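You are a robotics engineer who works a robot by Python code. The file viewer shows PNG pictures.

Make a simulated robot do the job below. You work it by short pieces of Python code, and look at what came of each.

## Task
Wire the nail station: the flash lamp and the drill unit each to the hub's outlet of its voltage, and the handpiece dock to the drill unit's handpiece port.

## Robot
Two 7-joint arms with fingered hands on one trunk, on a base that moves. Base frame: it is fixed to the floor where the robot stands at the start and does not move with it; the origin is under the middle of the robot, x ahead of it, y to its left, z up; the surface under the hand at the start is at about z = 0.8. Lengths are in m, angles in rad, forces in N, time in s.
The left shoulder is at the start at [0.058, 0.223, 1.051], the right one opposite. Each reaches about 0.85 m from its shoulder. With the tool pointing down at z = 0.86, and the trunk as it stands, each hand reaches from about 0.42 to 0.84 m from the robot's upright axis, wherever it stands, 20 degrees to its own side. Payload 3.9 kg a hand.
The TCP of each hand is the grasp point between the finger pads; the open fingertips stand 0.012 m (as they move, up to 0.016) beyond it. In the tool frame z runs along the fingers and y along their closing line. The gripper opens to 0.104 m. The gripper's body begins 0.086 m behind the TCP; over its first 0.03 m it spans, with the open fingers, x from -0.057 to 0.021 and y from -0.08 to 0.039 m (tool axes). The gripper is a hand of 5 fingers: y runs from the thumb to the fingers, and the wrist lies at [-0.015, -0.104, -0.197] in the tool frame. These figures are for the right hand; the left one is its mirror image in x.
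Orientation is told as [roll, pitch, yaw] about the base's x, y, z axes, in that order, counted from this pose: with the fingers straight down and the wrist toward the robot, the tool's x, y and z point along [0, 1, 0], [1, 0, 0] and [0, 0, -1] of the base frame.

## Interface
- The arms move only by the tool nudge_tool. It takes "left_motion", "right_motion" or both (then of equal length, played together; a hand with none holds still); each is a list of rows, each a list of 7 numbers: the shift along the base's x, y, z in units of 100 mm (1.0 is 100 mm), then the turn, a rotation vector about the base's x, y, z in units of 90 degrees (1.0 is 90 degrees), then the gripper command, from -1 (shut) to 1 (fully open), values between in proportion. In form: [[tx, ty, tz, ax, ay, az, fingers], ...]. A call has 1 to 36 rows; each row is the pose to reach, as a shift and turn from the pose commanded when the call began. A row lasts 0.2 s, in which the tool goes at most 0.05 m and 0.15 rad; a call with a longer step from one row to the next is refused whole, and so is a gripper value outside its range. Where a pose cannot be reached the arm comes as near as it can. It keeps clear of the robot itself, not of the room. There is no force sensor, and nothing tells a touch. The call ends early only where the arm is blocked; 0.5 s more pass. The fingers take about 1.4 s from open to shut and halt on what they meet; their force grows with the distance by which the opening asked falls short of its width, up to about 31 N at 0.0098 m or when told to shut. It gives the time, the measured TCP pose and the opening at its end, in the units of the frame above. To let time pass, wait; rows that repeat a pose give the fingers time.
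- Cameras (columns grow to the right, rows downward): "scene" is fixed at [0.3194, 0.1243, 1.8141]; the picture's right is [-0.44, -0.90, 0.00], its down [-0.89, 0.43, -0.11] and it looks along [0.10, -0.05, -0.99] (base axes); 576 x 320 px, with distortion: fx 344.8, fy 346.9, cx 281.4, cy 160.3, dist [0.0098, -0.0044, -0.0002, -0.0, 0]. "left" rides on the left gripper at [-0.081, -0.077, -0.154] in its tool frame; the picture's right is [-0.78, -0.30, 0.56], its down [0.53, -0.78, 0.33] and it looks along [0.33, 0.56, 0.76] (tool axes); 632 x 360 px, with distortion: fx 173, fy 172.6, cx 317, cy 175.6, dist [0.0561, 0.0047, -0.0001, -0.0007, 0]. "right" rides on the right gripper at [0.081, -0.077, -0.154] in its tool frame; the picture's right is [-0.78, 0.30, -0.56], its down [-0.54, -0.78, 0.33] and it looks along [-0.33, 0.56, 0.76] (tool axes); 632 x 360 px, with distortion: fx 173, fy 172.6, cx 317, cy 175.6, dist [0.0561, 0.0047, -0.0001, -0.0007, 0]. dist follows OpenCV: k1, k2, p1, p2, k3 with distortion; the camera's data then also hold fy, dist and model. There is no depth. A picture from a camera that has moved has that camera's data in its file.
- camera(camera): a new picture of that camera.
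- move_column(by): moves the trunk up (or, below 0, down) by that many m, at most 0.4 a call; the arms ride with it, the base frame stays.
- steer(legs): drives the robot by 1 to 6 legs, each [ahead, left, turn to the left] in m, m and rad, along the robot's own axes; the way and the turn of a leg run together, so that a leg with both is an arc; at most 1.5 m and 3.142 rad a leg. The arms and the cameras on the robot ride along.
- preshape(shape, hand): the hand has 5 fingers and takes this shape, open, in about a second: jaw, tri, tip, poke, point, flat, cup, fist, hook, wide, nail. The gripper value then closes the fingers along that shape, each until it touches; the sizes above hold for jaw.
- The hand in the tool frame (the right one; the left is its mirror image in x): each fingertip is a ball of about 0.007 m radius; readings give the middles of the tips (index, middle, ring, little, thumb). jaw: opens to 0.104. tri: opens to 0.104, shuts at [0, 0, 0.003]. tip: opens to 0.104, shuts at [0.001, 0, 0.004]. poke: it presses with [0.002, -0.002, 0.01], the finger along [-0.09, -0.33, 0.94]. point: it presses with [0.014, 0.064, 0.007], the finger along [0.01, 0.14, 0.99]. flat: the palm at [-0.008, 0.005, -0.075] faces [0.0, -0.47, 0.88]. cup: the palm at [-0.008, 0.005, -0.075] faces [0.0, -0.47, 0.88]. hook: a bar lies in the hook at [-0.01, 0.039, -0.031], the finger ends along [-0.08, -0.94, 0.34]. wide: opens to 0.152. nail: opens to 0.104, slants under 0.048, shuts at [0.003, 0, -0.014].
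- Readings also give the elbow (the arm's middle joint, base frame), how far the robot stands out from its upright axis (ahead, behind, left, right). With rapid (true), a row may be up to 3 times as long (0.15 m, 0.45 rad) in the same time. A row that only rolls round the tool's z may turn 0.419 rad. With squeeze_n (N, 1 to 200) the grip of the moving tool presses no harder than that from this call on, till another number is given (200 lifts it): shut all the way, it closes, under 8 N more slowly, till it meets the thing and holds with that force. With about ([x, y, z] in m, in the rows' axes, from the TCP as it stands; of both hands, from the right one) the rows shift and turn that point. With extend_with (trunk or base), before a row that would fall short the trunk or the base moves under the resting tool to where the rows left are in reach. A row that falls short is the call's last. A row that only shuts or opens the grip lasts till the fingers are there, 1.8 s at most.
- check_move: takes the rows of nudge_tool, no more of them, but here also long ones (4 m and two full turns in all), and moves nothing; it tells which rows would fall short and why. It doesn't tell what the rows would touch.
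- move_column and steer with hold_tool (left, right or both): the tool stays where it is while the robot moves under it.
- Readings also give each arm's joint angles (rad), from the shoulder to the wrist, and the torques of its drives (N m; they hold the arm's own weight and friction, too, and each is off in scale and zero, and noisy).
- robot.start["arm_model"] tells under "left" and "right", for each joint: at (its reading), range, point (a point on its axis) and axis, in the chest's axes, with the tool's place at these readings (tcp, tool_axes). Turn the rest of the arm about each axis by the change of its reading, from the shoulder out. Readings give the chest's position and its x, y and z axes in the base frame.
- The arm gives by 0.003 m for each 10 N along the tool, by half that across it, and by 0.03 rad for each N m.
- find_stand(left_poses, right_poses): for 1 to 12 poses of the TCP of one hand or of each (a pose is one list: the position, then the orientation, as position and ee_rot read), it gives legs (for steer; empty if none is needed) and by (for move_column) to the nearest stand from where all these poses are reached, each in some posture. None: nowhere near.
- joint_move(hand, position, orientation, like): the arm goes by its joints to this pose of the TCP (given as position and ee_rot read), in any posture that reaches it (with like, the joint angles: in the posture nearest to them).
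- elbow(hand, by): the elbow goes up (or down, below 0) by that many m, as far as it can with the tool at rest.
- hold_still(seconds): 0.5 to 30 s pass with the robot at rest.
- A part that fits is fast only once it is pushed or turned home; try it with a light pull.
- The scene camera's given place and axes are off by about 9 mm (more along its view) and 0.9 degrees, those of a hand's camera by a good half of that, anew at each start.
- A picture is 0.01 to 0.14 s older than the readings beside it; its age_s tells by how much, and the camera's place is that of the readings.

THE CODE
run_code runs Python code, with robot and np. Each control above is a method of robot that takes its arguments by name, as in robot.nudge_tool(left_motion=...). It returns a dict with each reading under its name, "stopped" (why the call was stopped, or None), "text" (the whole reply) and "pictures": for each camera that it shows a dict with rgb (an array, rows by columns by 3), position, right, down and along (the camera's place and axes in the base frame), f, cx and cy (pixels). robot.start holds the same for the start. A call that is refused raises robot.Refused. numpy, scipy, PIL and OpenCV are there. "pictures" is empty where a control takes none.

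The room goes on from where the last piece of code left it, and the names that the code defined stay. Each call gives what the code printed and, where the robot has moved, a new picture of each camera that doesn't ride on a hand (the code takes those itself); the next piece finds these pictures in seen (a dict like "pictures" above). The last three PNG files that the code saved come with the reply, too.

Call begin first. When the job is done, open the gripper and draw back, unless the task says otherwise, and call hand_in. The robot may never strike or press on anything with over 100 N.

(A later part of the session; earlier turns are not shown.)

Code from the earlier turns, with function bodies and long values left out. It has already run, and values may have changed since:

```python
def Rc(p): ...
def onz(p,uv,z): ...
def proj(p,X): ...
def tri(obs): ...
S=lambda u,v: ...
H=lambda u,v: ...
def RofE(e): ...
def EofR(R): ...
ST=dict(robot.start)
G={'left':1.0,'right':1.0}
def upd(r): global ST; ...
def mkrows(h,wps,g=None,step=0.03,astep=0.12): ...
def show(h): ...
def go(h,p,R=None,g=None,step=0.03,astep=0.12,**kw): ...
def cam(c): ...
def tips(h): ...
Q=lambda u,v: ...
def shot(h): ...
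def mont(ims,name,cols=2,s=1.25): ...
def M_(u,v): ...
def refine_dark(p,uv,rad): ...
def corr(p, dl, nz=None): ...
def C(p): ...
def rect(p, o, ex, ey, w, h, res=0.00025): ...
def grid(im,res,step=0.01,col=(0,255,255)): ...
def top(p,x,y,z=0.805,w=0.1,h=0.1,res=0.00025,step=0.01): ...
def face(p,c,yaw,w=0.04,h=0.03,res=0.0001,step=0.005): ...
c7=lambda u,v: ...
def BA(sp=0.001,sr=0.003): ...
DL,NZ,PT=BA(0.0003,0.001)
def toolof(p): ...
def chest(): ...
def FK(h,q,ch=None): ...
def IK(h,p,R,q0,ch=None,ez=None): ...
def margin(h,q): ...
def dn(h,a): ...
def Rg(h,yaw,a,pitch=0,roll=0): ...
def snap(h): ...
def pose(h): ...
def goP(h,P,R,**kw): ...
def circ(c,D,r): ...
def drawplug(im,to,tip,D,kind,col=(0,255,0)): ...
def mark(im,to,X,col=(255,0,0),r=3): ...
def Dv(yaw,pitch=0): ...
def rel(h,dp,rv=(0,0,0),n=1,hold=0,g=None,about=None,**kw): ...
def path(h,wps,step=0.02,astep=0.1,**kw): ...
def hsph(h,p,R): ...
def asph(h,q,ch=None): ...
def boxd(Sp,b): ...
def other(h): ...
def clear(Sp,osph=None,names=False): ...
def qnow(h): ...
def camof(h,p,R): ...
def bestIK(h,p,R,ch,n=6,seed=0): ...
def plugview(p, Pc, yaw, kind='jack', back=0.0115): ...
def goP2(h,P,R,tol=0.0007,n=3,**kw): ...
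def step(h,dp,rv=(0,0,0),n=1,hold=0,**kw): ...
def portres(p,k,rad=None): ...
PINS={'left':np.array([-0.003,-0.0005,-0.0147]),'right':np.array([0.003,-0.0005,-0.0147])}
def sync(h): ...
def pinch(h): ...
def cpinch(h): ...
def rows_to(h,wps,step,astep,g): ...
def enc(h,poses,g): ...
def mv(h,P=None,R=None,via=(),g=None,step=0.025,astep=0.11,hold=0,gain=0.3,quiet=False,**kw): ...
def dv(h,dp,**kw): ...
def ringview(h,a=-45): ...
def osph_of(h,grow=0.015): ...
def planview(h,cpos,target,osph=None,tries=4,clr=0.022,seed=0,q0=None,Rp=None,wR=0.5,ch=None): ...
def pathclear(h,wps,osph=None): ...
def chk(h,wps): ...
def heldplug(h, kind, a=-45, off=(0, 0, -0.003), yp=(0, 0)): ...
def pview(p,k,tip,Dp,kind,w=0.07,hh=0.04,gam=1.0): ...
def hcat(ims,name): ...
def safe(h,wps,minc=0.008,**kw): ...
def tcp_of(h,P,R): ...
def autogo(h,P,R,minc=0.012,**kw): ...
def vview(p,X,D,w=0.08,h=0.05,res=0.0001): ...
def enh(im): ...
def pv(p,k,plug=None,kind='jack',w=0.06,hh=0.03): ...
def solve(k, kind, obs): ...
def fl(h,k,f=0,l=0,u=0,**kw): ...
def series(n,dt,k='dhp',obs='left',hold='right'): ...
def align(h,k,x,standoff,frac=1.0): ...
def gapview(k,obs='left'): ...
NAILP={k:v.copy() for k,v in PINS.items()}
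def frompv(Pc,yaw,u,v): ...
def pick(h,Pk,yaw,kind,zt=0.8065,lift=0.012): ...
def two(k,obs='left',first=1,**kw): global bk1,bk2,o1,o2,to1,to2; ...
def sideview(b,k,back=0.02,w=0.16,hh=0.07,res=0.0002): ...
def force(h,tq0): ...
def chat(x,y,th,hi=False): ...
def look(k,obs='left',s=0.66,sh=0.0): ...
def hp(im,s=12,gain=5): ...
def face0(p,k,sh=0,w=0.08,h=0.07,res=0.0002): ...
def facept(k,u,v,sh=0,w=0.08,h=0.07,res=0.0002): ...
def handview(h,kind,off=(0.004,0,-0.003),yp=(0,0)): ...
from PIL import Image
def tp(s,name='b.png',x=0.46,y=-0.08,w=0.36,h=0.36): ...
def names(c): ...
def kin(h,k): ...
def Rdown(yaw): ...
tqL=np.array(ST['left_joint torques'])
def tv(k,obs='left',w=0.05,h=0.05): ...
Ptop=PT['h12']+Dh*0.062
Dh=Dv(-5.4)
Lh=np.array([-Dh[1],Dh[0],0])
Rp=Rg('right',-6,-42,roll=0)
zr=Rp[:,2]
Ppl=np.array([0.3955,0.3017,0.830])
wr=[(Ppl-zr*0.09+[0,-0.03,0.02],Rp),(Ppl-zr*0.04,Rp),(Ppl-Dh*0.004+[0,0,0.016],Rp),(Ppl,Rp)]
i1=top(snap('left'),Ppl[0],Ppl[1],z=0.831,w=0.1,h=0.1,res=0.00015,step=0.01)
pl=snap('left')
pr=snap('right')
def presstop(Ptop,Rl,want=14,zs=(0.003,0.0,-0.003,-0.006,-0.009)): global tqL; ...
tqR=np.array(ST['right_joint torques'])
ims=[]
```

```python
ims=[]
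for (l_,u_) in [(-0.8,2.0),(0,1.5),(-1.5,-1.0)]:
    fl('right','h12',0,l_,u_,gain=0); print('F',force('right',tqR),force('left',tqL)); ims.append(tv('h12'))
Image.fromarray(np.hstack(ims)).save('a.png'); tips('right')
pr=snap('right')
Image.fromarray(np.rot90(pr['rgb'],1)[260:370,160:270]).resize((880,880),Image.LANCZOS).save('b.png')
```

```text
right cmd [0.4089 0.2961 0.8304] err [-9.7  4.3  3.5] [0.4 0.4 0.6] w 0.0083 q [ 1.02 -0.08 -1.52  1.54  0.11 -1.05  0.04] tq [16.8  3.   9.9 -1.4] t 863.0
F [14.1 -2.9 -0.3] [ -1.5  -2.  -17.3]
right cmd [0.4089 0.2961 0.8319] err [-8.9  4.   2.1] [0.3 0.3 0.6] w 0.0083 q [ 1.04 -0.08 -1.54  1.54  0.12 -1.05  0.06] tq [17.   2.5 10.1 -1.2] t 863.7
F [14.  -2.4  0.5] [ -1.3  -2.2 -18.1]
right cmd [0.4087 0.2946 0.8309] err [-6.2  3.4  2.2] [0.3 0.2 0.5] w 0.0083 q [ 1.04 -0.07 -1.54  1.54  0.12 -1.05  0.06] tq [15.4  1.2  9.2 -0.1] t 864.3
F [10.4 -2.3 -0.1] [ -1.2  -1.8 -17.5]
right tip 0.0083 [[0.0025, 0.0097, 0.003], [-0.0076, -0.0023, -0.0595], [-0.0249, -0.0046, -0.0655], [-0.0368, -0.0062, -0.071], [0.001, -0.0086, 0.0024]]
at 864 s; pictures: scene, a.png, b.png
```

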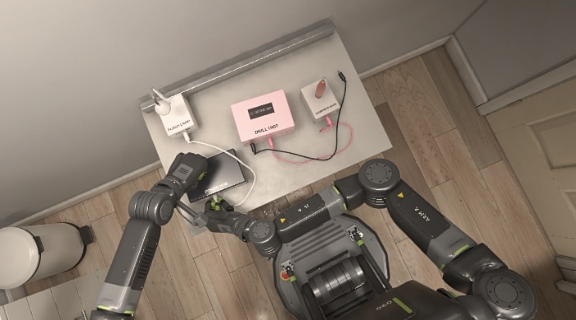

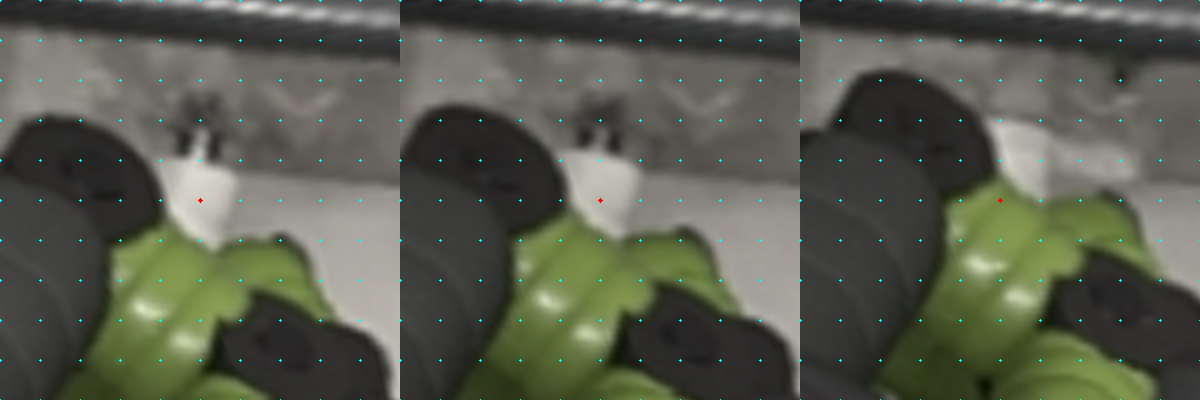

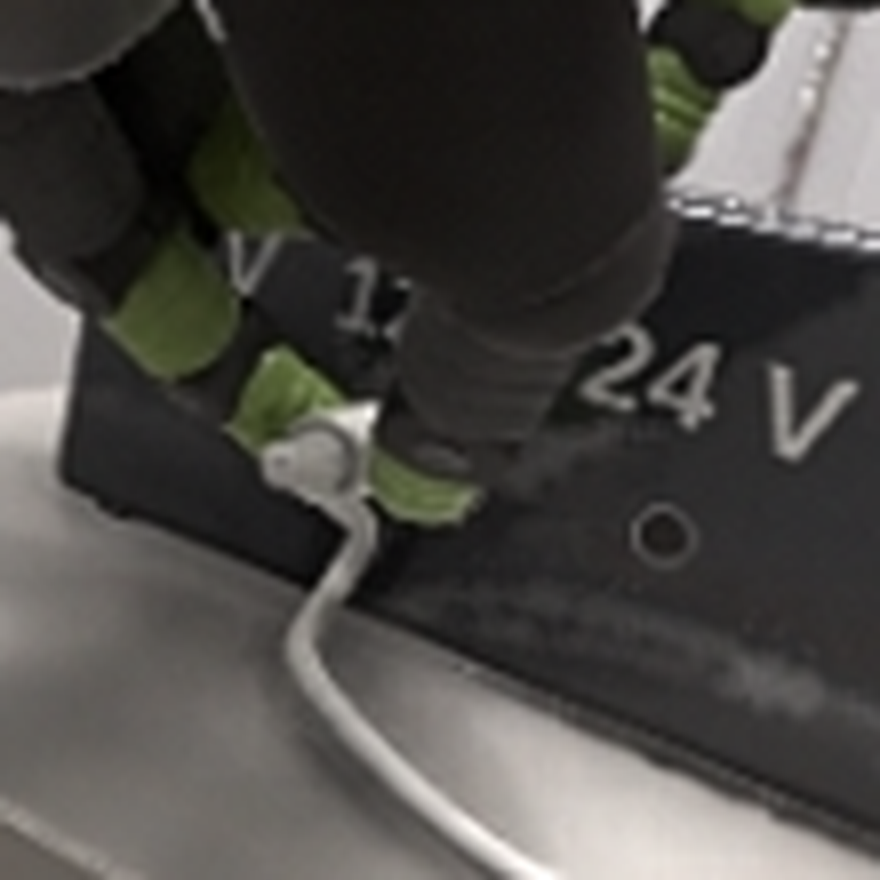

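```python
fl('right','h12',2.2,0.5,0,gain=0); print('F',force('right',tqR),force('left',tqL)); ims=[tv('h12')]
fl('right','h12',-7.0,2.5,0.3,gain=0); print('F',force('right',tqR))
mv('right',g=-0.55,hold=3,gain=0); tips('right')
Pn=cpinch('right')
mv('right',Pn-Dh*0.004+[0,0,0.018],Rp,step=0.006)
mv('right',Pn-zr*0.07+[0,-0.02,0.01],Rp,step=0.015)
mv('left',Ptop+[0,0,0.02],Rdown(-53),step=0.008)
pl=snap('left')
Image.fromarray(top(pl,Ppl[0]+0.005,Ppl[1]-0.02,z=0.830,w=0.12,h=0.08,res=0.0001,step=0.01)).save('b.png')
Image.fromarray(ims[0]).save('c.png')
pr=snap('right')
Image.fromarray(np.rot90(pr['rgb'],1)).resize((720,1264),Image.LANCZOS).save('a.png')
```

```text
right cmd [0.411  0.2949 0.8309] err [-8.2  3.4  2.3] [0.2 0.3 0.5] w 0.0082 q [ 1.04 -0.08 -1.54  1.54  0.12 -1.05  0.06] tq [17.   0.  10.  -0.6] t 864.8
F [14.1  2.   0. ] [ -0.1  -2.7 -18.7]
right cmd [0.4042 0.2981 0.8312] err [-1.  -0.1  2.5] [0.1 0.1 0.2] w 0.0082 q [ 1.04 -0.08 -1.54  1.54  0.11 -1.06  0.06] tq [13.8 -4.1  8.1  2.4] t 865.7
F [ 6.1  4.6 -0.9]
right cmd [0.4042 0.2981 0.8312] err [1.1 0.5 1.4] [ 0.  -0.2 -0. ] w 0.0253 q [ 1.04 -0.08 -1.54  1.53  0.11 -1.06  0.06] tq [11.5 -5.4  6.4  4.4] t 867.5
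right tip 0.0253 [[0.0006, 0.0183, 0.0038], [-0.0095, -0.0044, -0.0479], [-0.0247, -0.0068, -0.0544], [-0.036, -0.0077, -0.0627], [0.0001, -0.0205, 0.0028]]
right cmd [0.4003 0.2985 0.8492] err [0.8 0.4 1.4] [ 0.1 -0.  -0.2] w 0.0253 q [ 1.06 -0.08 -1.52  1.57  0.14 -1.1   0.04] tq [12.1 -5.4  6.7  3.9] t 868.8
right cmd [0.3525 0.2835 0.888 ] err [ 1.   0.2 -0.2] [ 0.  -0.1  0. ] w 0.0252 q [ 1.06 -0.06 -1.5   1.8   0.14 -1.31  0.06] tq [11.3 -4.9  6.8  4.3] t 870.2
left cmd [0.4783 0.2933 0.889 ] err [ 0.4  1.  -0.1] [-0.2 -0.   0.1] w 0.0001 q [ 1.75  0.91 -1.92  1.61  1.87 -0.7  -0.38] tq [18.8 -1.5  8.8  0.4] t 871.4
at 871 s; pictures: scene, b.png, c.png, a.png
```

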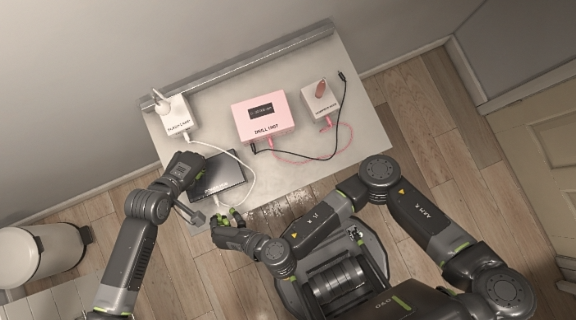

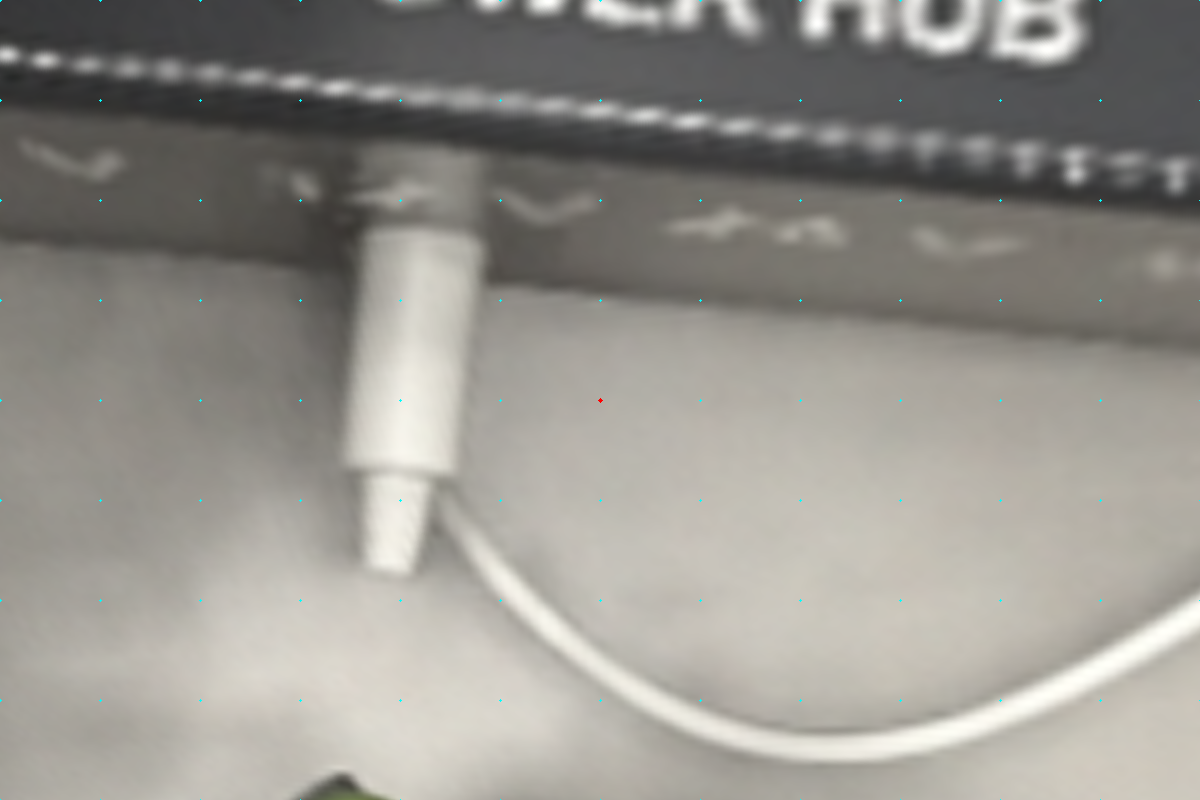

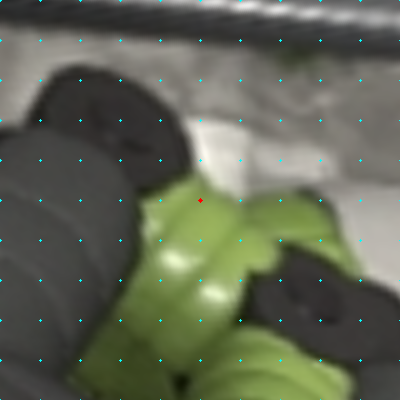

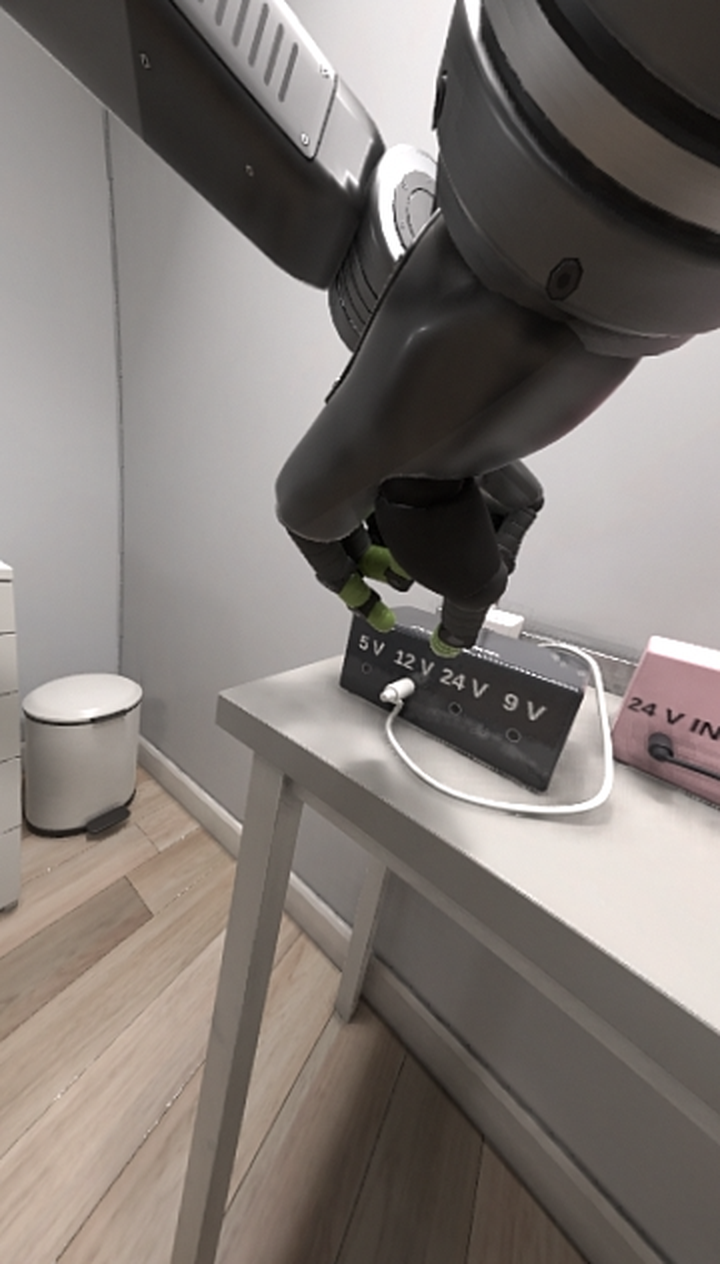

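```python
PT['h12']=np.array([0.4175,0.299,0.829]); PT['h24']=PT['h12']-Lh*0.038; PT['h9']=PT['h12']-Lh*0.076; PT['h5']=PT['h12']+Lh*0.038
im=face0(pr,'h24'); Image.fromarray(hp(im) if isinstance(hp(im),np.ndarray) else np.array(hp(im))).resize((800,700)).save('a.png')
print(PT['h24'])
wr=[(np.array([0.35,0.15,0.97]),Rp),(np.array([0.36,-0.277,1.05]),Rdown(15))]
print(chk('right',wr),pathclear('right',wr,osph_of('left')))
wl=[(np.array([0.46,0.32,0.99]),Rdown(-53)),(np.array([0.42,0.34,1.03]),Rg('left',-10,90))]
print(chk('left',wl),pathclear('left',wl))
for (bx,by,th) in [(-0.04,-0.338,0),(-0.04,-0.38,0),(-0.04,-0.38,0.15),(-0.0,-0.38,0.0)]:
    ch=chat(bx,by,th,hi=True); Rr=Rg('left',8,90)
    b=bestIK('left',np.array([0.568,-0.21,0.8065])-Rr@np.array([-0.003,-0.0005,-0.0147]),Rr,ch,n=6)
    print(bx,by,th,[(a[0],a[1]) for a in b[:3]])
```

```text
[0.4139 0.2612 0.829 ]
every row is in reach
path clearance {}
True 0.03
every row is in reach
path clearance {}
True 0.03
-0.04 -0.338 0 [(0.22, array([ 1.42, -0.18, -1.9 ,  0.32, -1.86,  1.69, -0.88])), (0.22, array([ 1.42, -0.18, -1.9 ,  0.32,  1.28, -1.69,  2.25])), (0.22, array([ 1.42, -0.18, -1.9 ,  0.32, -1.86,  1.69, -0.88]))]
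-0.04 -0.38 0 [(0.33, array([ 1.46, -0.01, -1.94,  0.56, -1.82,  1.68, -0.82])), (0.33, array([ 1.46, -0.01, -1.94,  0.56,  1.32, -1.68,  2.32])), (0.33, array([ 1.46, -0.01, -1.94,  0.56, -1.82,  1.68, -0.82]))]
-0.04 -0.38 0.15 [(0.33, array([ 1.46, -0.02, -1.94,  0.55, -1.82,  1.68, -0.82])), (0.33, array([ 1.46, -0.02, -1.93,  0.55,  1.31, -1.68,  2.32])), (0.33, array([ 1.46, -0.02, -1.94,  0.55, -1.82,  1.68, -0.82]))]
-0.0 -0.38 0.0 [(0.32, array([ 1.54,  0.13, -2.02,  0.94, -1.73,  1.69, -0.59])), (0.32, array([ 1.54,  0.13, -2.02,  0.94, -1.73,  1.69, -0.59])), (0.32, array([ 1.54,  0.13, -2.02,  0.94, -1.73,  1.69, -0.59]))]
at 871 s; pictures: scene, a.png
```

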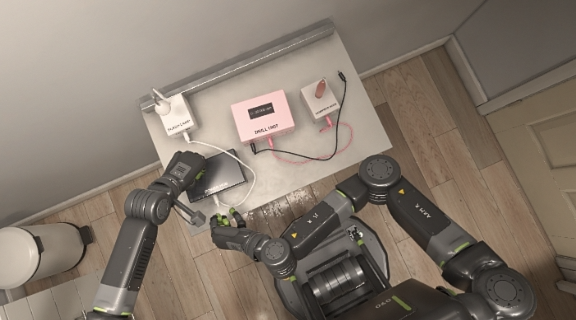

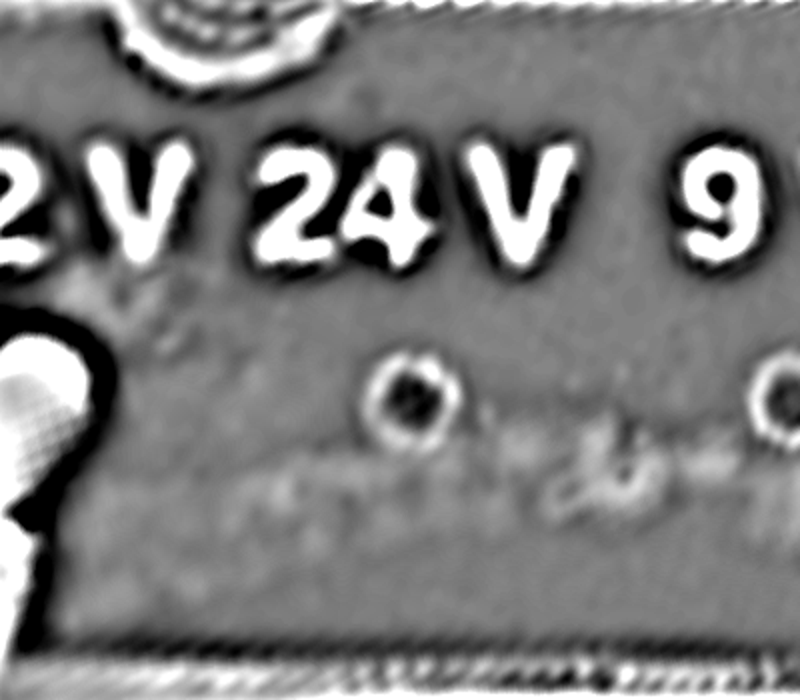

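```python
PT['h24']=PT['h24']-Lh*0.0007
print(ST['stands out'])
for w_ in wr: mv('right',*w_,step=0.035)
mv('right',g=-0.9)
mv('left',*wl[0],step=0.025)
r=robot.preshape(shape='nail',hand='left'); upd(r); G['left']=1; PINS['left']=np.array([-0.003,-0.0005,-0.0147]); sync('left')
print(NAILP)
mv('left',g=-0.6)
w=[(np.array([0.42,0.34,1.06]),Rg('left',-10,90))]
print(chk('left',w),pathclear('left',w,osph_of('right')))
```

```text
[0.597, 0.384, 0.547, 0.279]
right cmd [0.35 0.15 0.97] err [ 1.7 -3.4  1.8] [0.1 0.  0.1] w 0.0252 q [ 1.18  0.31 -1.33  2.27  0.39 -1.44  0.  ] tq [10.5 -0.6  6.2  2.9] t 873.7
right cmd [ 0.36  -0.277  1.05 ] err [0.2 1.2 0.8] [ 0.2 -0.3  0.1] w 0.0252 q [ 0.91  1.46 -0.47  2.1   1.49 -1.33  0.35] tq [6.3 7.5 6.7 0. ] t 877.6
right cmd [ 0.3601 -0.2766  1.0502] err [0.1 0.7 0.4] [ 0.1 -0.2  0.1] w 0.0063 q [ 0.91  1.46 -0.47  2.1   1.49 -1.33  0.35] tq [ 5.8  7.9  6.6 -0.2] t 879.3
left cmd [0.46 0.32 0.99] err [ 0.3 -0.6 -0.1] [-0.1  0.   0.1] w 0.0001 q [ 1.95  1.01 -1.88  1.67  1.97 -0.91 -0.39] tq [16.8 -2.1  8.7 -0.5] t 881.5
{'left': array([-0.003 , -0.0005, -0.0147]), 'right': array([ 0.003 , -0.0005, -0.0147])}
left cmd [0.4604 0.3178 1.0145] err [ 0. -0.  0.] [ 0. -0. -0.] w 0.0208 q [ 1.95  1.01 -1.88  1.67  1.97 -0.91 -0.39] tq [17.3 -2.5  9.  -0.3] t 884.7
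every row is in reach
path clearance {}
True 0.03
at 885 s; pictures: scene
```

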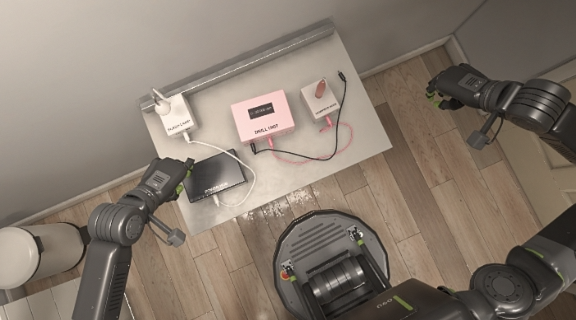

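```python
mv('left',*w[0],step=0.03)
w=[(np.array([0.34,-0.23,1.03]),Rdown(20))]
print(chk('right',w)); mv('right',*w[0])
show('right'); print(ST['stands out'])
Sp=np.vstack([asph('left',qnow('left')),asph('right',qnow('right'))])
for dy in np.arange(0,-0.47,-0.04):
    S_=Sp.copy(); S_[:,1]+=dy; S_[:,0]+=0.03*dy/-0.46
    print(round(dy,2),clear(S_,None,True))
```

```text
left cmd [0.42 0.34 1.06] err [-0.2 -0.7  0.4] [0.1 0.2 0.1] w 0.0211 q [ 2.22  0.62 -2.08  1.8   1.58 -1.84  2.38] tq [18.1 -1.9  5.8 -1.3] t 890.1
every row is in reach
True
right cmd [ 0.34 -0.23  1.03] err [-0.5  1.4 -0.6] [-0.3 -0.2 -0. ] w 0.0064 q [ 0.91  1.43 -0.5   2.24  1.44 -1.32  0.43] tq [ 6.3  7.   6.2 -0.5] t 891.1
right p [ 0.3408 -0.2282  1.0321] e [-0.004  0.001  0.348] w 0.0064 q [0.906, 1.426, -0.501, 2.241, 1.445, -1.321, 0.431] elb [0.0322, -0.4662, 1.1287] t 891.1
[0.5, 0.384, 0.475, 0.619]
0.0 {}
-0.04 {}
-0.08 {}
-0.12 {}
-0.16 {}
-0.2 {}
-0.24 {}
-0.28 {}
-0.32 {}
-0.36 {}
-0.4 {}
-0.44 {}
at 891 s; pictures: scene
```

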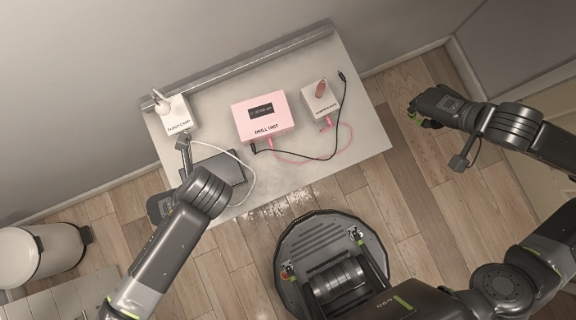

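```python
s=cam('scene')
def scenept(s,u,v,z):
    dr=np.array(s['along'])+np.array(s['right'])*(u-281.4)/344.8+np.array(s['down'])*(v-160.3)/346.9
    o=np.array(s['position']); return o+dr*(z-o[2])/dr[2]
for uv in [(453,37),(478,113),(500,170)]: print(scenept(s,*uv,0.0))
r=robot.elbow(hand='right',by=-0.15); upd(r); sync('right'); show('right'); print(ST['stands out'])
```

```text
[ 0.7045 -1.1166  0.    ]
[ 0.2728 -1.0293  0.    ]
[-0.0444 -0.982   0.    ]
right p [ 0.3412 -0.2282  1.032 ] e [ 0.    -0.001  0.345] w 0.0064 q [0.625, 0.829, 0.12, 2.241, 1.166, -1.941, 0.262] elb [0.1114, -0.3836, 0.9823] t 892.7
[0.5, 0.383, 0.476, 0.545]
at 893 s; pictures: scene
```

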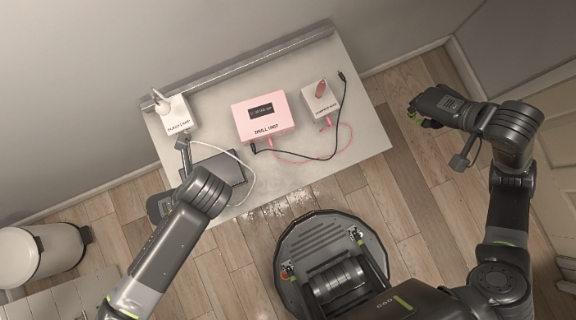

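```python
r=robot.steer(legs=[[0.0,-0.33,0]]); upd(r); sync('left'); sync('right'); print(r['stopped'],ST['robot x, y, heading'],pinch('left'),pinch('right'))
pr=snap('right'); Image.fromarray(pr['rgb']).resize((1264,720),Image.LANCZOS).save('a.png')
s=cam('scene'); Image.fromarray(s['rgb']).resize((1728,960),Image.LANCZOS).save('b.png')
```

```text
None [-0.053, -0.2572, 0.007] [0.4218 0.0027 1.0603] [ 0.342  -0.5673  1.0292]
at 896 s; pictures: scene, a.png, b.png
```

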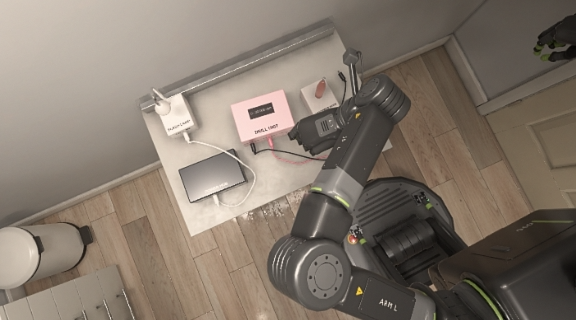

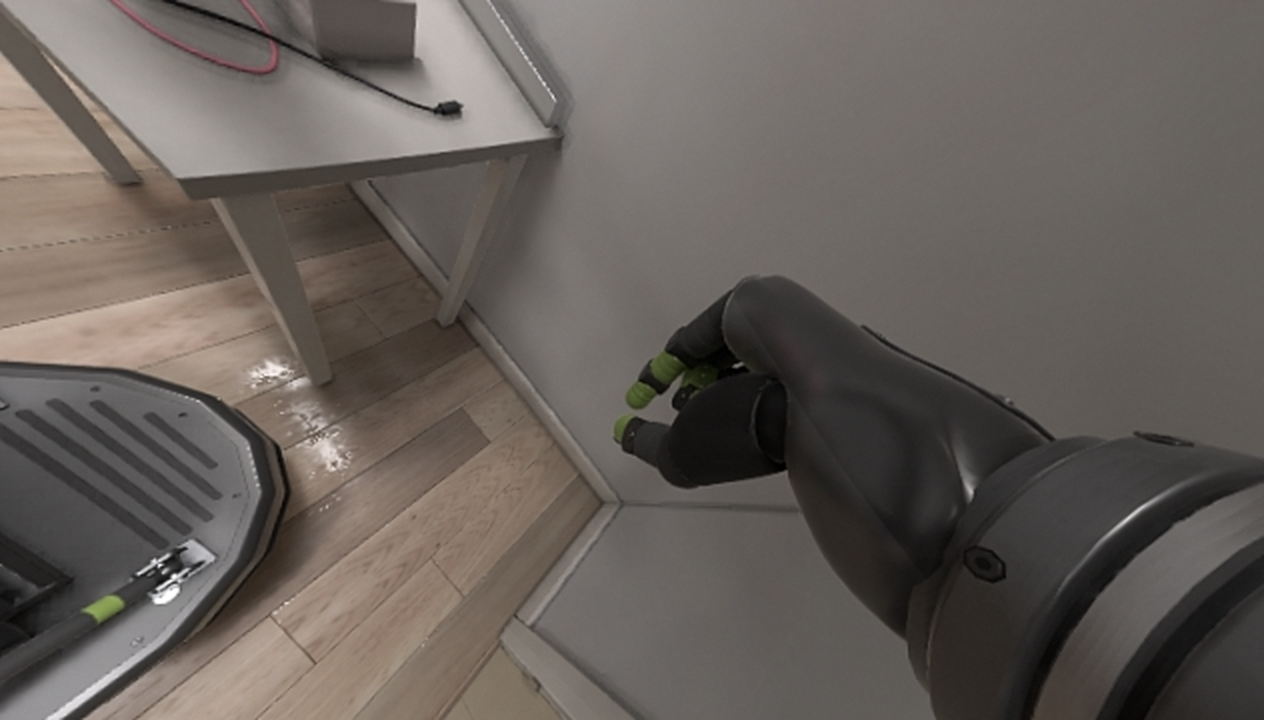

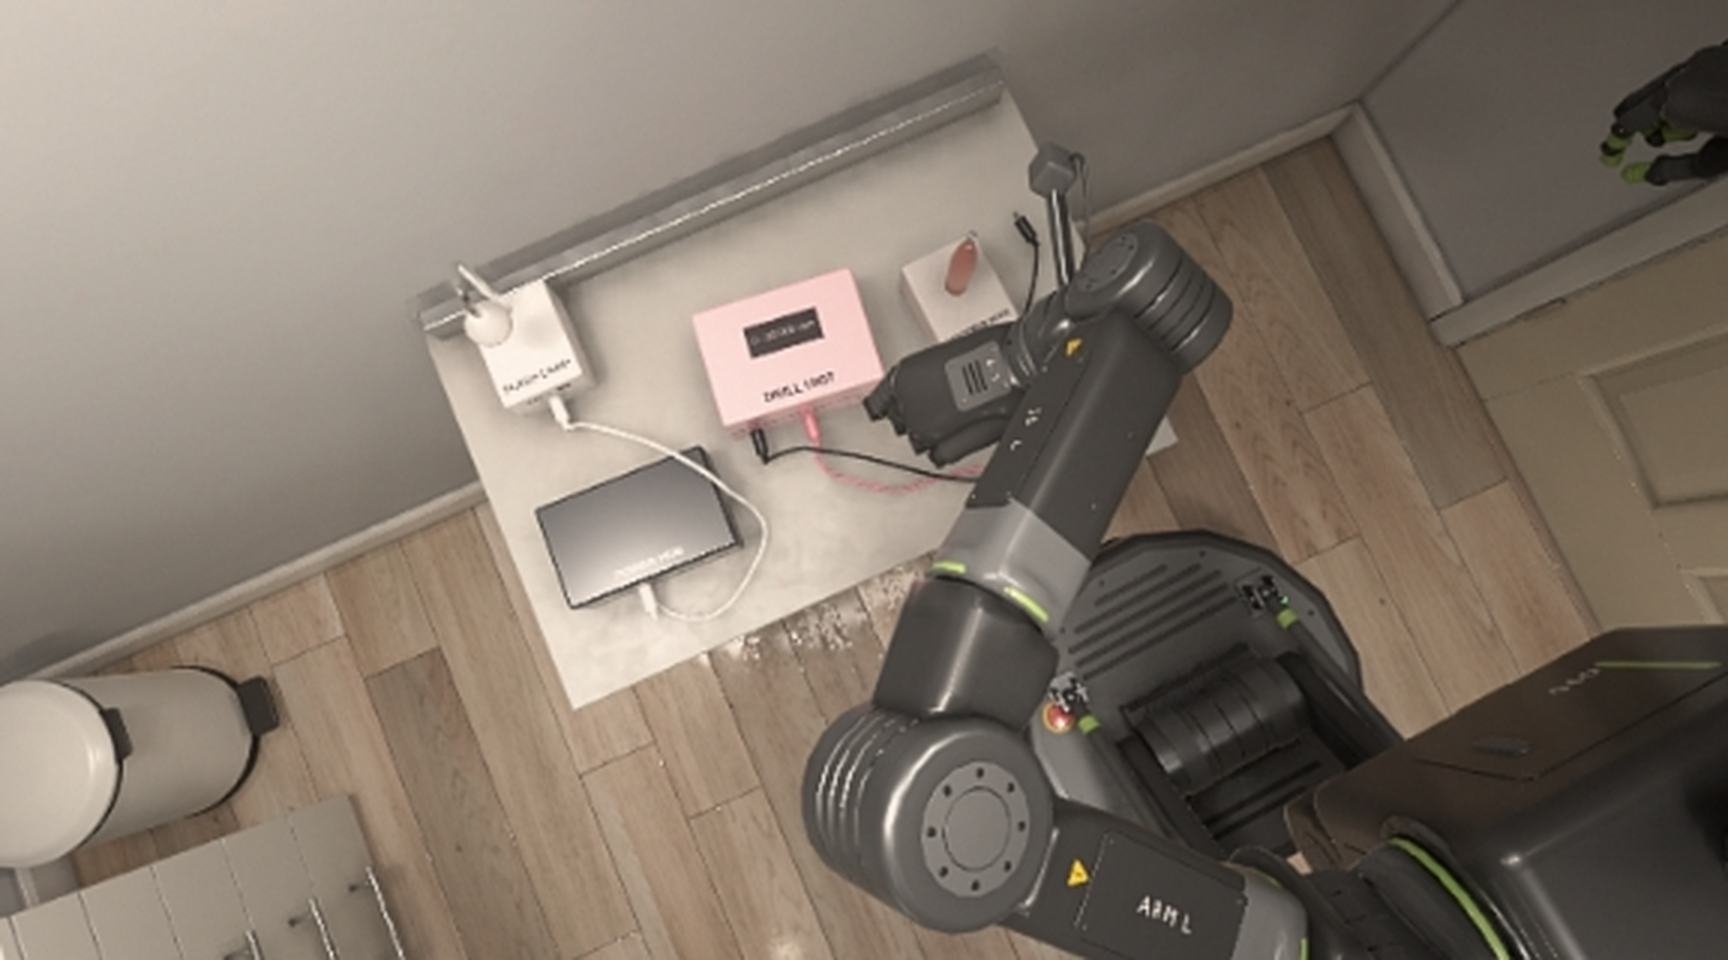

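```python
r=robot.steer(legs=[[0.037,-0.105,0]]); upd(r); sync('left'); sync('right'); print(r['stopped'],ST['robot x, y, heading'],pinch('left'),pinch('right'))
Rk=Rg('left',5,90)
wl=[(np.array([0.47,-0.21,1.06]),Rk),(np.array([0.53,-0.215,0.97]),Rk),(np.array([0.555,-0.212,0.87]),Rk),(np.array([0.568,-0.21,0.8065]),Rk)]
print(chk('left',wl),pathclear('left',wl,osph_of('right')))
```

```text
None [-0.0096, -0.3606, 0.004] [ 0.4594 -0.1036  1.0607] [ 0.381  -0.6714  1.0298]
every row is in reach
path clearance {'table': (-0.018, 0)}
True -0.018
at 897 s; pictures: scene
```

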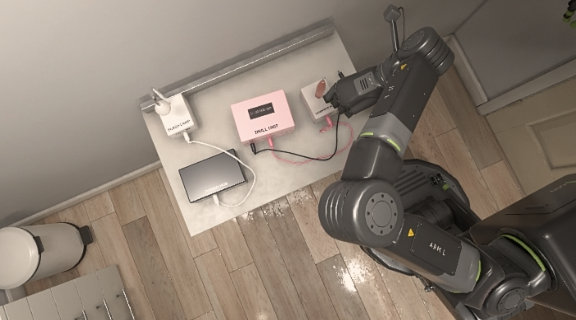

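```python
for w_ in wl[:3]: mv('left',*w_,step=0.025)
pl=snap('left')
Image.fromarray(pl['rgb']).resize((1580,900),Image.LANCZOS).save('a.png')
Image.fromarray(top(pl,0.57,-0.21,z=0.805,w=0.1,h=0.1,res=0.0001,step=0.01)).save('b.png')
```

```text
left cmd [ 0.47 -0.21  1.06] err [ 0.7  2.8 -0.6] [ 0.2 -0.2 -0.1] w 0.0211 q [ 2.19  0.26 -2.11  1.52  1.87 -1.86  2.67] tq [19.8 -0.5  5.3 -2.6] t 899.2
left cmd [ 0.53  -0.215  0.97 ] err [-0.3 -0.9  0.2] [ 0.1 -0.2 -0.2] w 0.0211 q [ 1.97  0.13 -2.18  1.24  1.76 -1.74  2.58] tq [23.   0.2  4.6 -1.8] t 900.8
left cmd [ 0.555 -0.212  0.87 ] err [-0.4  0.7 -0. ] [-0.3  0.1 -0.2] w 0.0211 q [ 1.7   0.09 -2.13  1.03  1.57 -1.68  2.54] tq [24.5 -0.4  3.7 -1. ] t 902.3
at 902 s; pictures: scene, a.png, b.png
```

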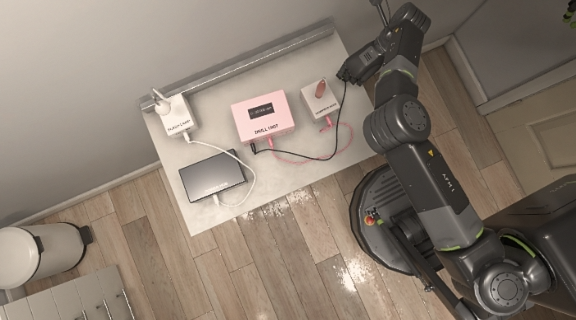

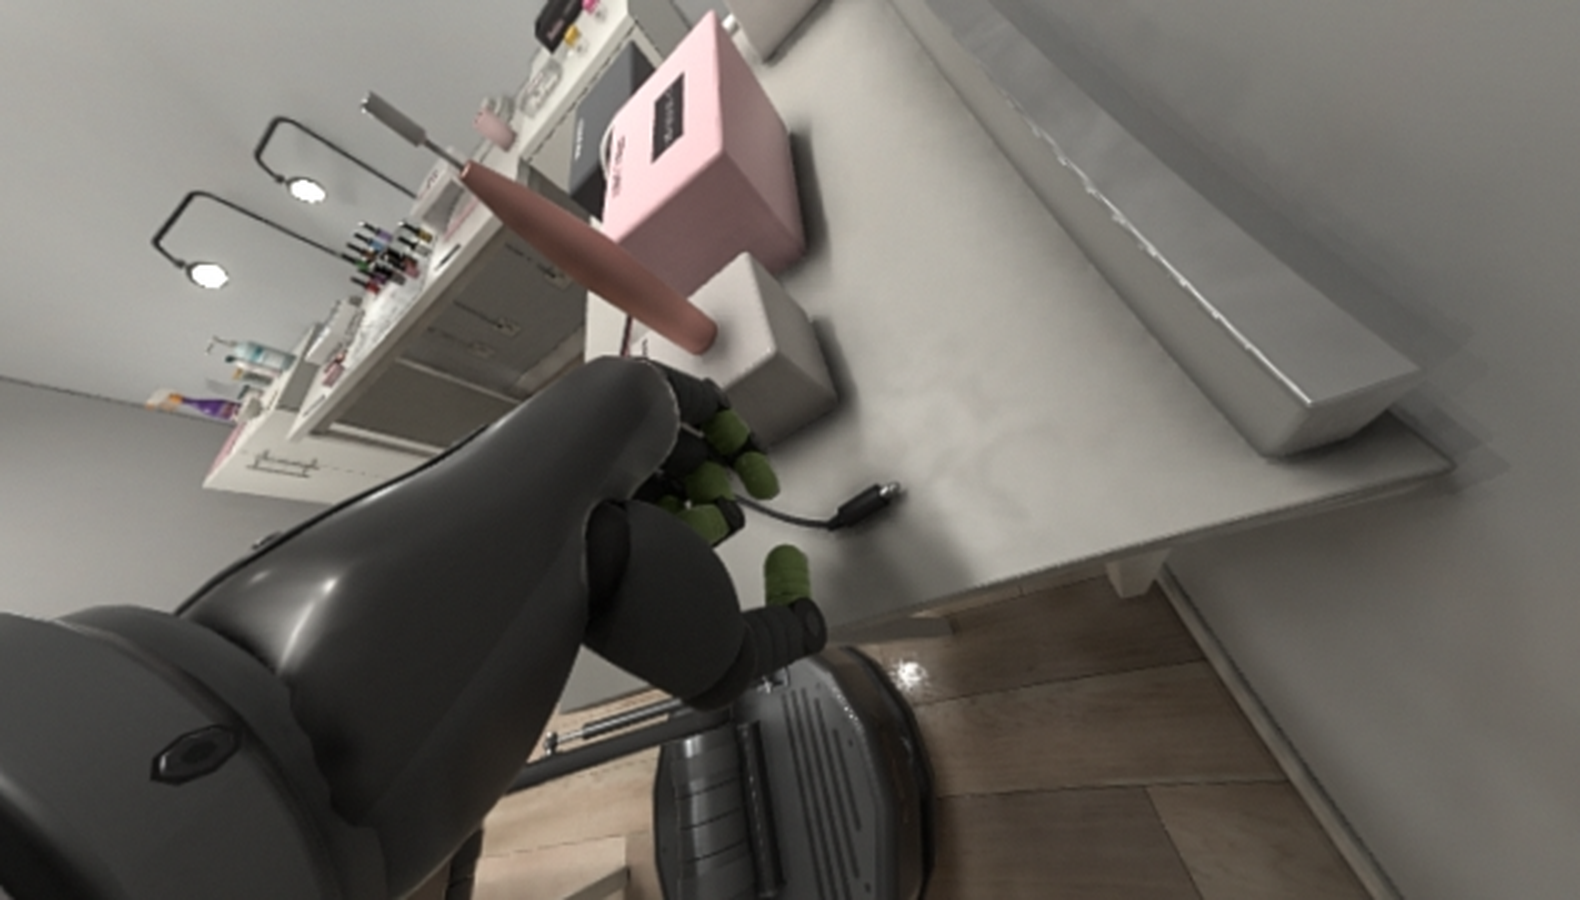

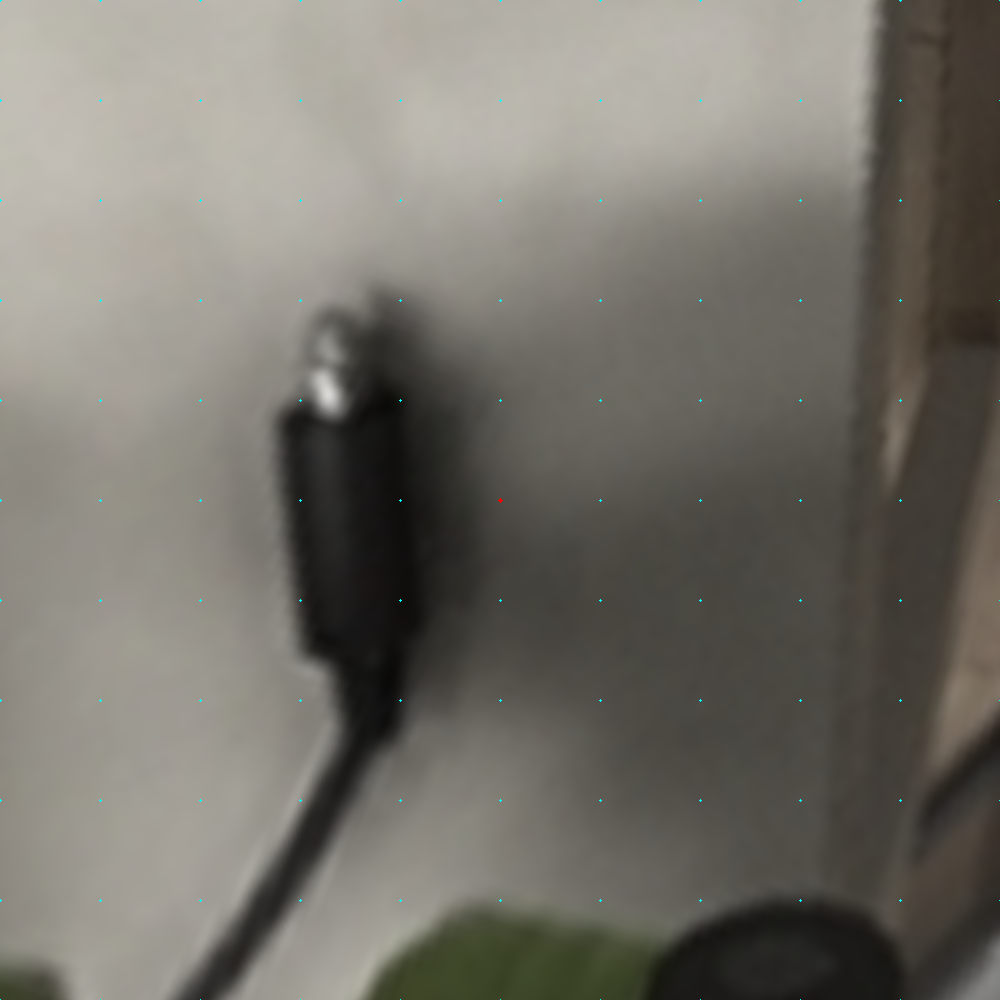

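```python
Rk=Rg('left',6,90); Pk=np.array([0.5633,-0.1957,0.8065])
mv('left',Pk+[0,0,0.03],Rk,step=0.012)
pl=snap('left')
Image.fromarray(top(pl,Pk[0],Pk[1],z=0.805,w=0.08,h=0.08,res=0.0001,step=0.01)).save('b.png')
tips('left'); print(pinch('left'))
```

```text
left cmd [ 0.5633 -0.1957  0.8365] err [ 1.9  1.8 -0.9] [-0.2  0.3 -0.1] w 0.0211 q [ 1.62  0.1  -2.11  0.93  1.51 -1.65  2.5 ] tq [23.5 -1.2  3.6 -1.2] t 903.5
left nail 0.0211 [[-0.0035, 0.0179, -0.0141], [0.0088, -0.0043, -0.0466], [0.0247, -0.0074, -0.0551], [0.036, -0.0078, -0.0612], [-0.0024, -0.0178, -0.0151]]
[ 0.5652 -0.1939  0.8356]
at 904 s; pictures: scene, b.png
```

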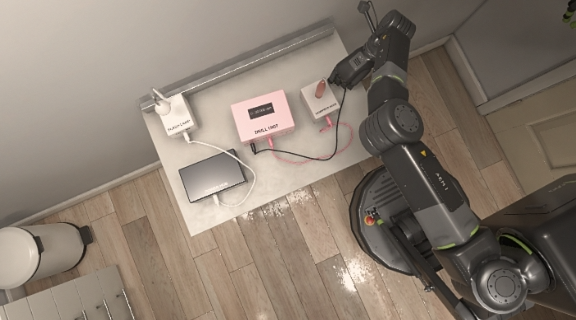

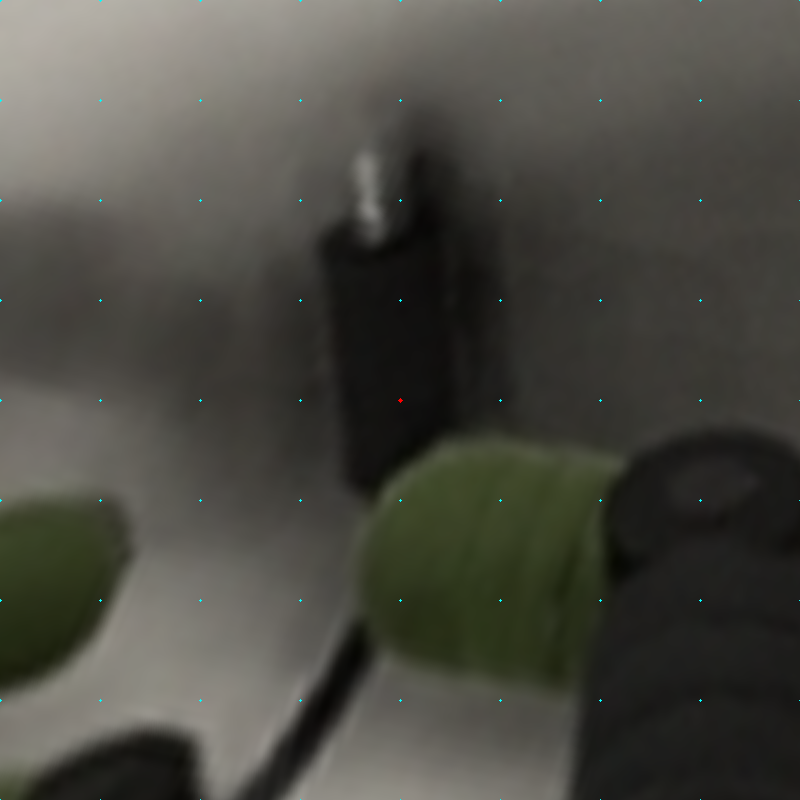

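```python
Pk[1]+=0.0003
mv('left',Pk+[0,0,0.012],Rk,step=0.008)
mv('left',Pk,Rk,step=0.004,hold=1)
print(pinch('left'))
mv('left',g=-1,hold=2,squeeze_n=5,gain=0); tips('left')
mv('left',Pk+[0,0,0.012],Rk,step=0.004); tips('left')
pl=snap('left')
Image.fromarray(pl['rgb'][140:270,250:380]).resize((1040,1040),Image.LANCZOS).save('a.png')
```

```text
left cmd [ 0.5633 -0.1954  0.8185] err [ 1.2  1.  -0. ] [ 0.2 -0.3 -0.1] w 0.0211 q [ 1.58  0.09 -2.12  0.92  1.49 -1.62  2.52] tq [23.7 -0.6  3.6 -1.2] t 904.6
left cmd [ 0.5633 -0.1954  0.8065] err [-1.5 -0.1  0.9] [ 0.  -0.1 -0.1] w 0.021 q [ 1.56  0.08 -2.12  0.89  1.48 -1.61  2.51] tq [21.4 -0.8  3.7 -0.8] t 905.9
[ 0.5618 -0.1955  0.8074]
left cmd [ 0.5628 -0.1954  0.8068] err [-1.5 -0.4  0.3] [-0.1  0.  -0.1] w 0.0095 q [ 1.56  0.08 -2.12  0.89  1.48 -1.61  2.51] tq [22.8 -0.7  3.7 -1.1] t 907.4
left nail 0.0095 [[-0.0043, 0.0097, -0.0145], [0.0086, -0.0034, -0.0535], [0.0251, -0.0068, -0.0606], [0.0359, -0.008, -0.0677], [-0.0032, -0.0127, -0.0164]]
left cmd [ 0.5633 -0.1954  0.8185] err [-0.6  1.1  0.6] [-0.3 -0.1 -0.1] w 0.007 q [ 1.58  0.09 -2.11  0.92  1.48 -1.63  2.51] tq [24.8 -0.8  4.2 -1.4] t 908.4
left nail 0.007 [[-0.003, 0.0099, -0.0133], [0.0078, -0.0022, -0.0568], [0.0252, -0.0063, -0.0641], [0.038, -0.0054, -0.0687], [-0.0019, -0.0127, -0.0149]]
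at 908 s; pictures: scene, a.png
```

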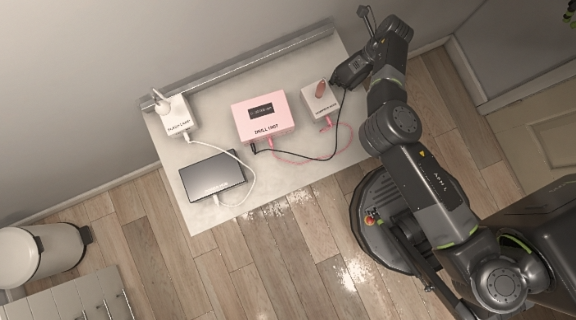

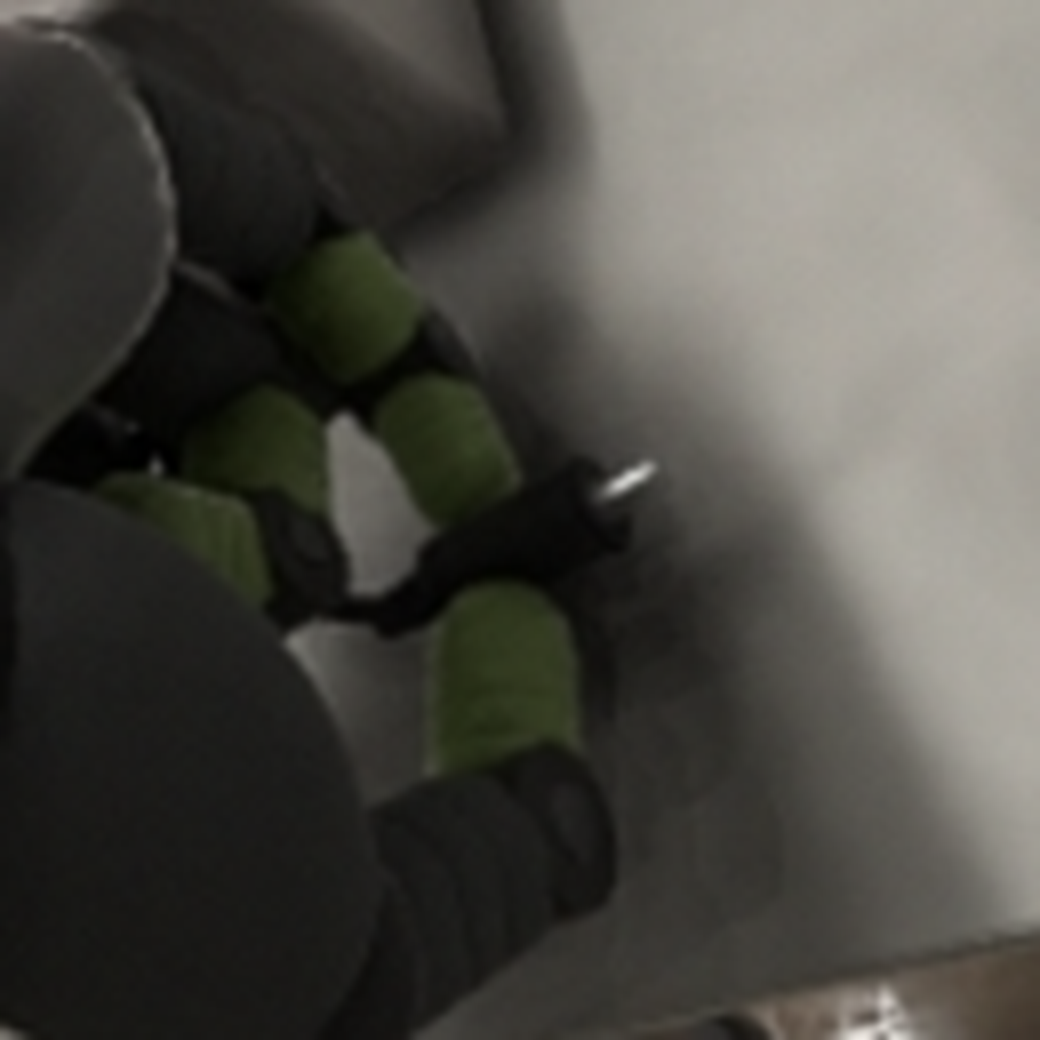

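```python
mv('left',np.array([0.556,-0.198,0.87]),Rk,step=0.012,squeeze_n=8)
Rk2=Rg('left',-5.4,90)
w=[(np.array([0.54,-0.205,0.96]),Rk2)]
print(chk('left',w),pathclear('left',w)); mv('left',*w[0],step=0.015)
r=robot.steer(legs=[[-0.125,0.0,0]]); upd(r); sync('left'); sync('right'); print(r['stopped'],ST['robot x, y, heading'],pinch('left'),pinch('right'))
tips('left')
pl=snap('left'); Image.fromarray(pl['rgb']).resize((1580,900),Image.LANCZOS).save('a.png')
```

```text
left cmd [ 0.556 -0.198  0.87 ] err [-0.9 -1.7  0.8] [-0.3  0.1 -0.1] w 0.007 q [ 1.68  0.14 -2.06  1.05  1.5  -1.72  2.54] tq [24.  -0.4  4.7 -1.1] t 909.9
every row is in reach
path clearance {'dock': (0.028, 1)}
True 0.028
left cmd [ 0.54  -0.205  0.96 ] err [-0.8 -0.8  0.6] [ 0.2 -0.   0.4] w 0.007 q [ 1.86  0.23 -2.01  1.3   1.5  -1.78  2.46] tq [22.5 -0.6  6.  -1.4] t 911.7
None [-0.1377, -0.3589, 0.002] [ 0.4133 -0.2055  0.9589] [ 0.2545 -0.6729  1.0282]
left nail 0.007 [[-0.0027, 0.0097, -0.0135], [0.0077, -0.0027, -0.059], [0.0253, -0.0043, -0.0656], [0.037, -0.0049, -0.0696], [-0.0016, -0.0116, -0.0147]]
at 914 s; pictures: scene, a.png
```

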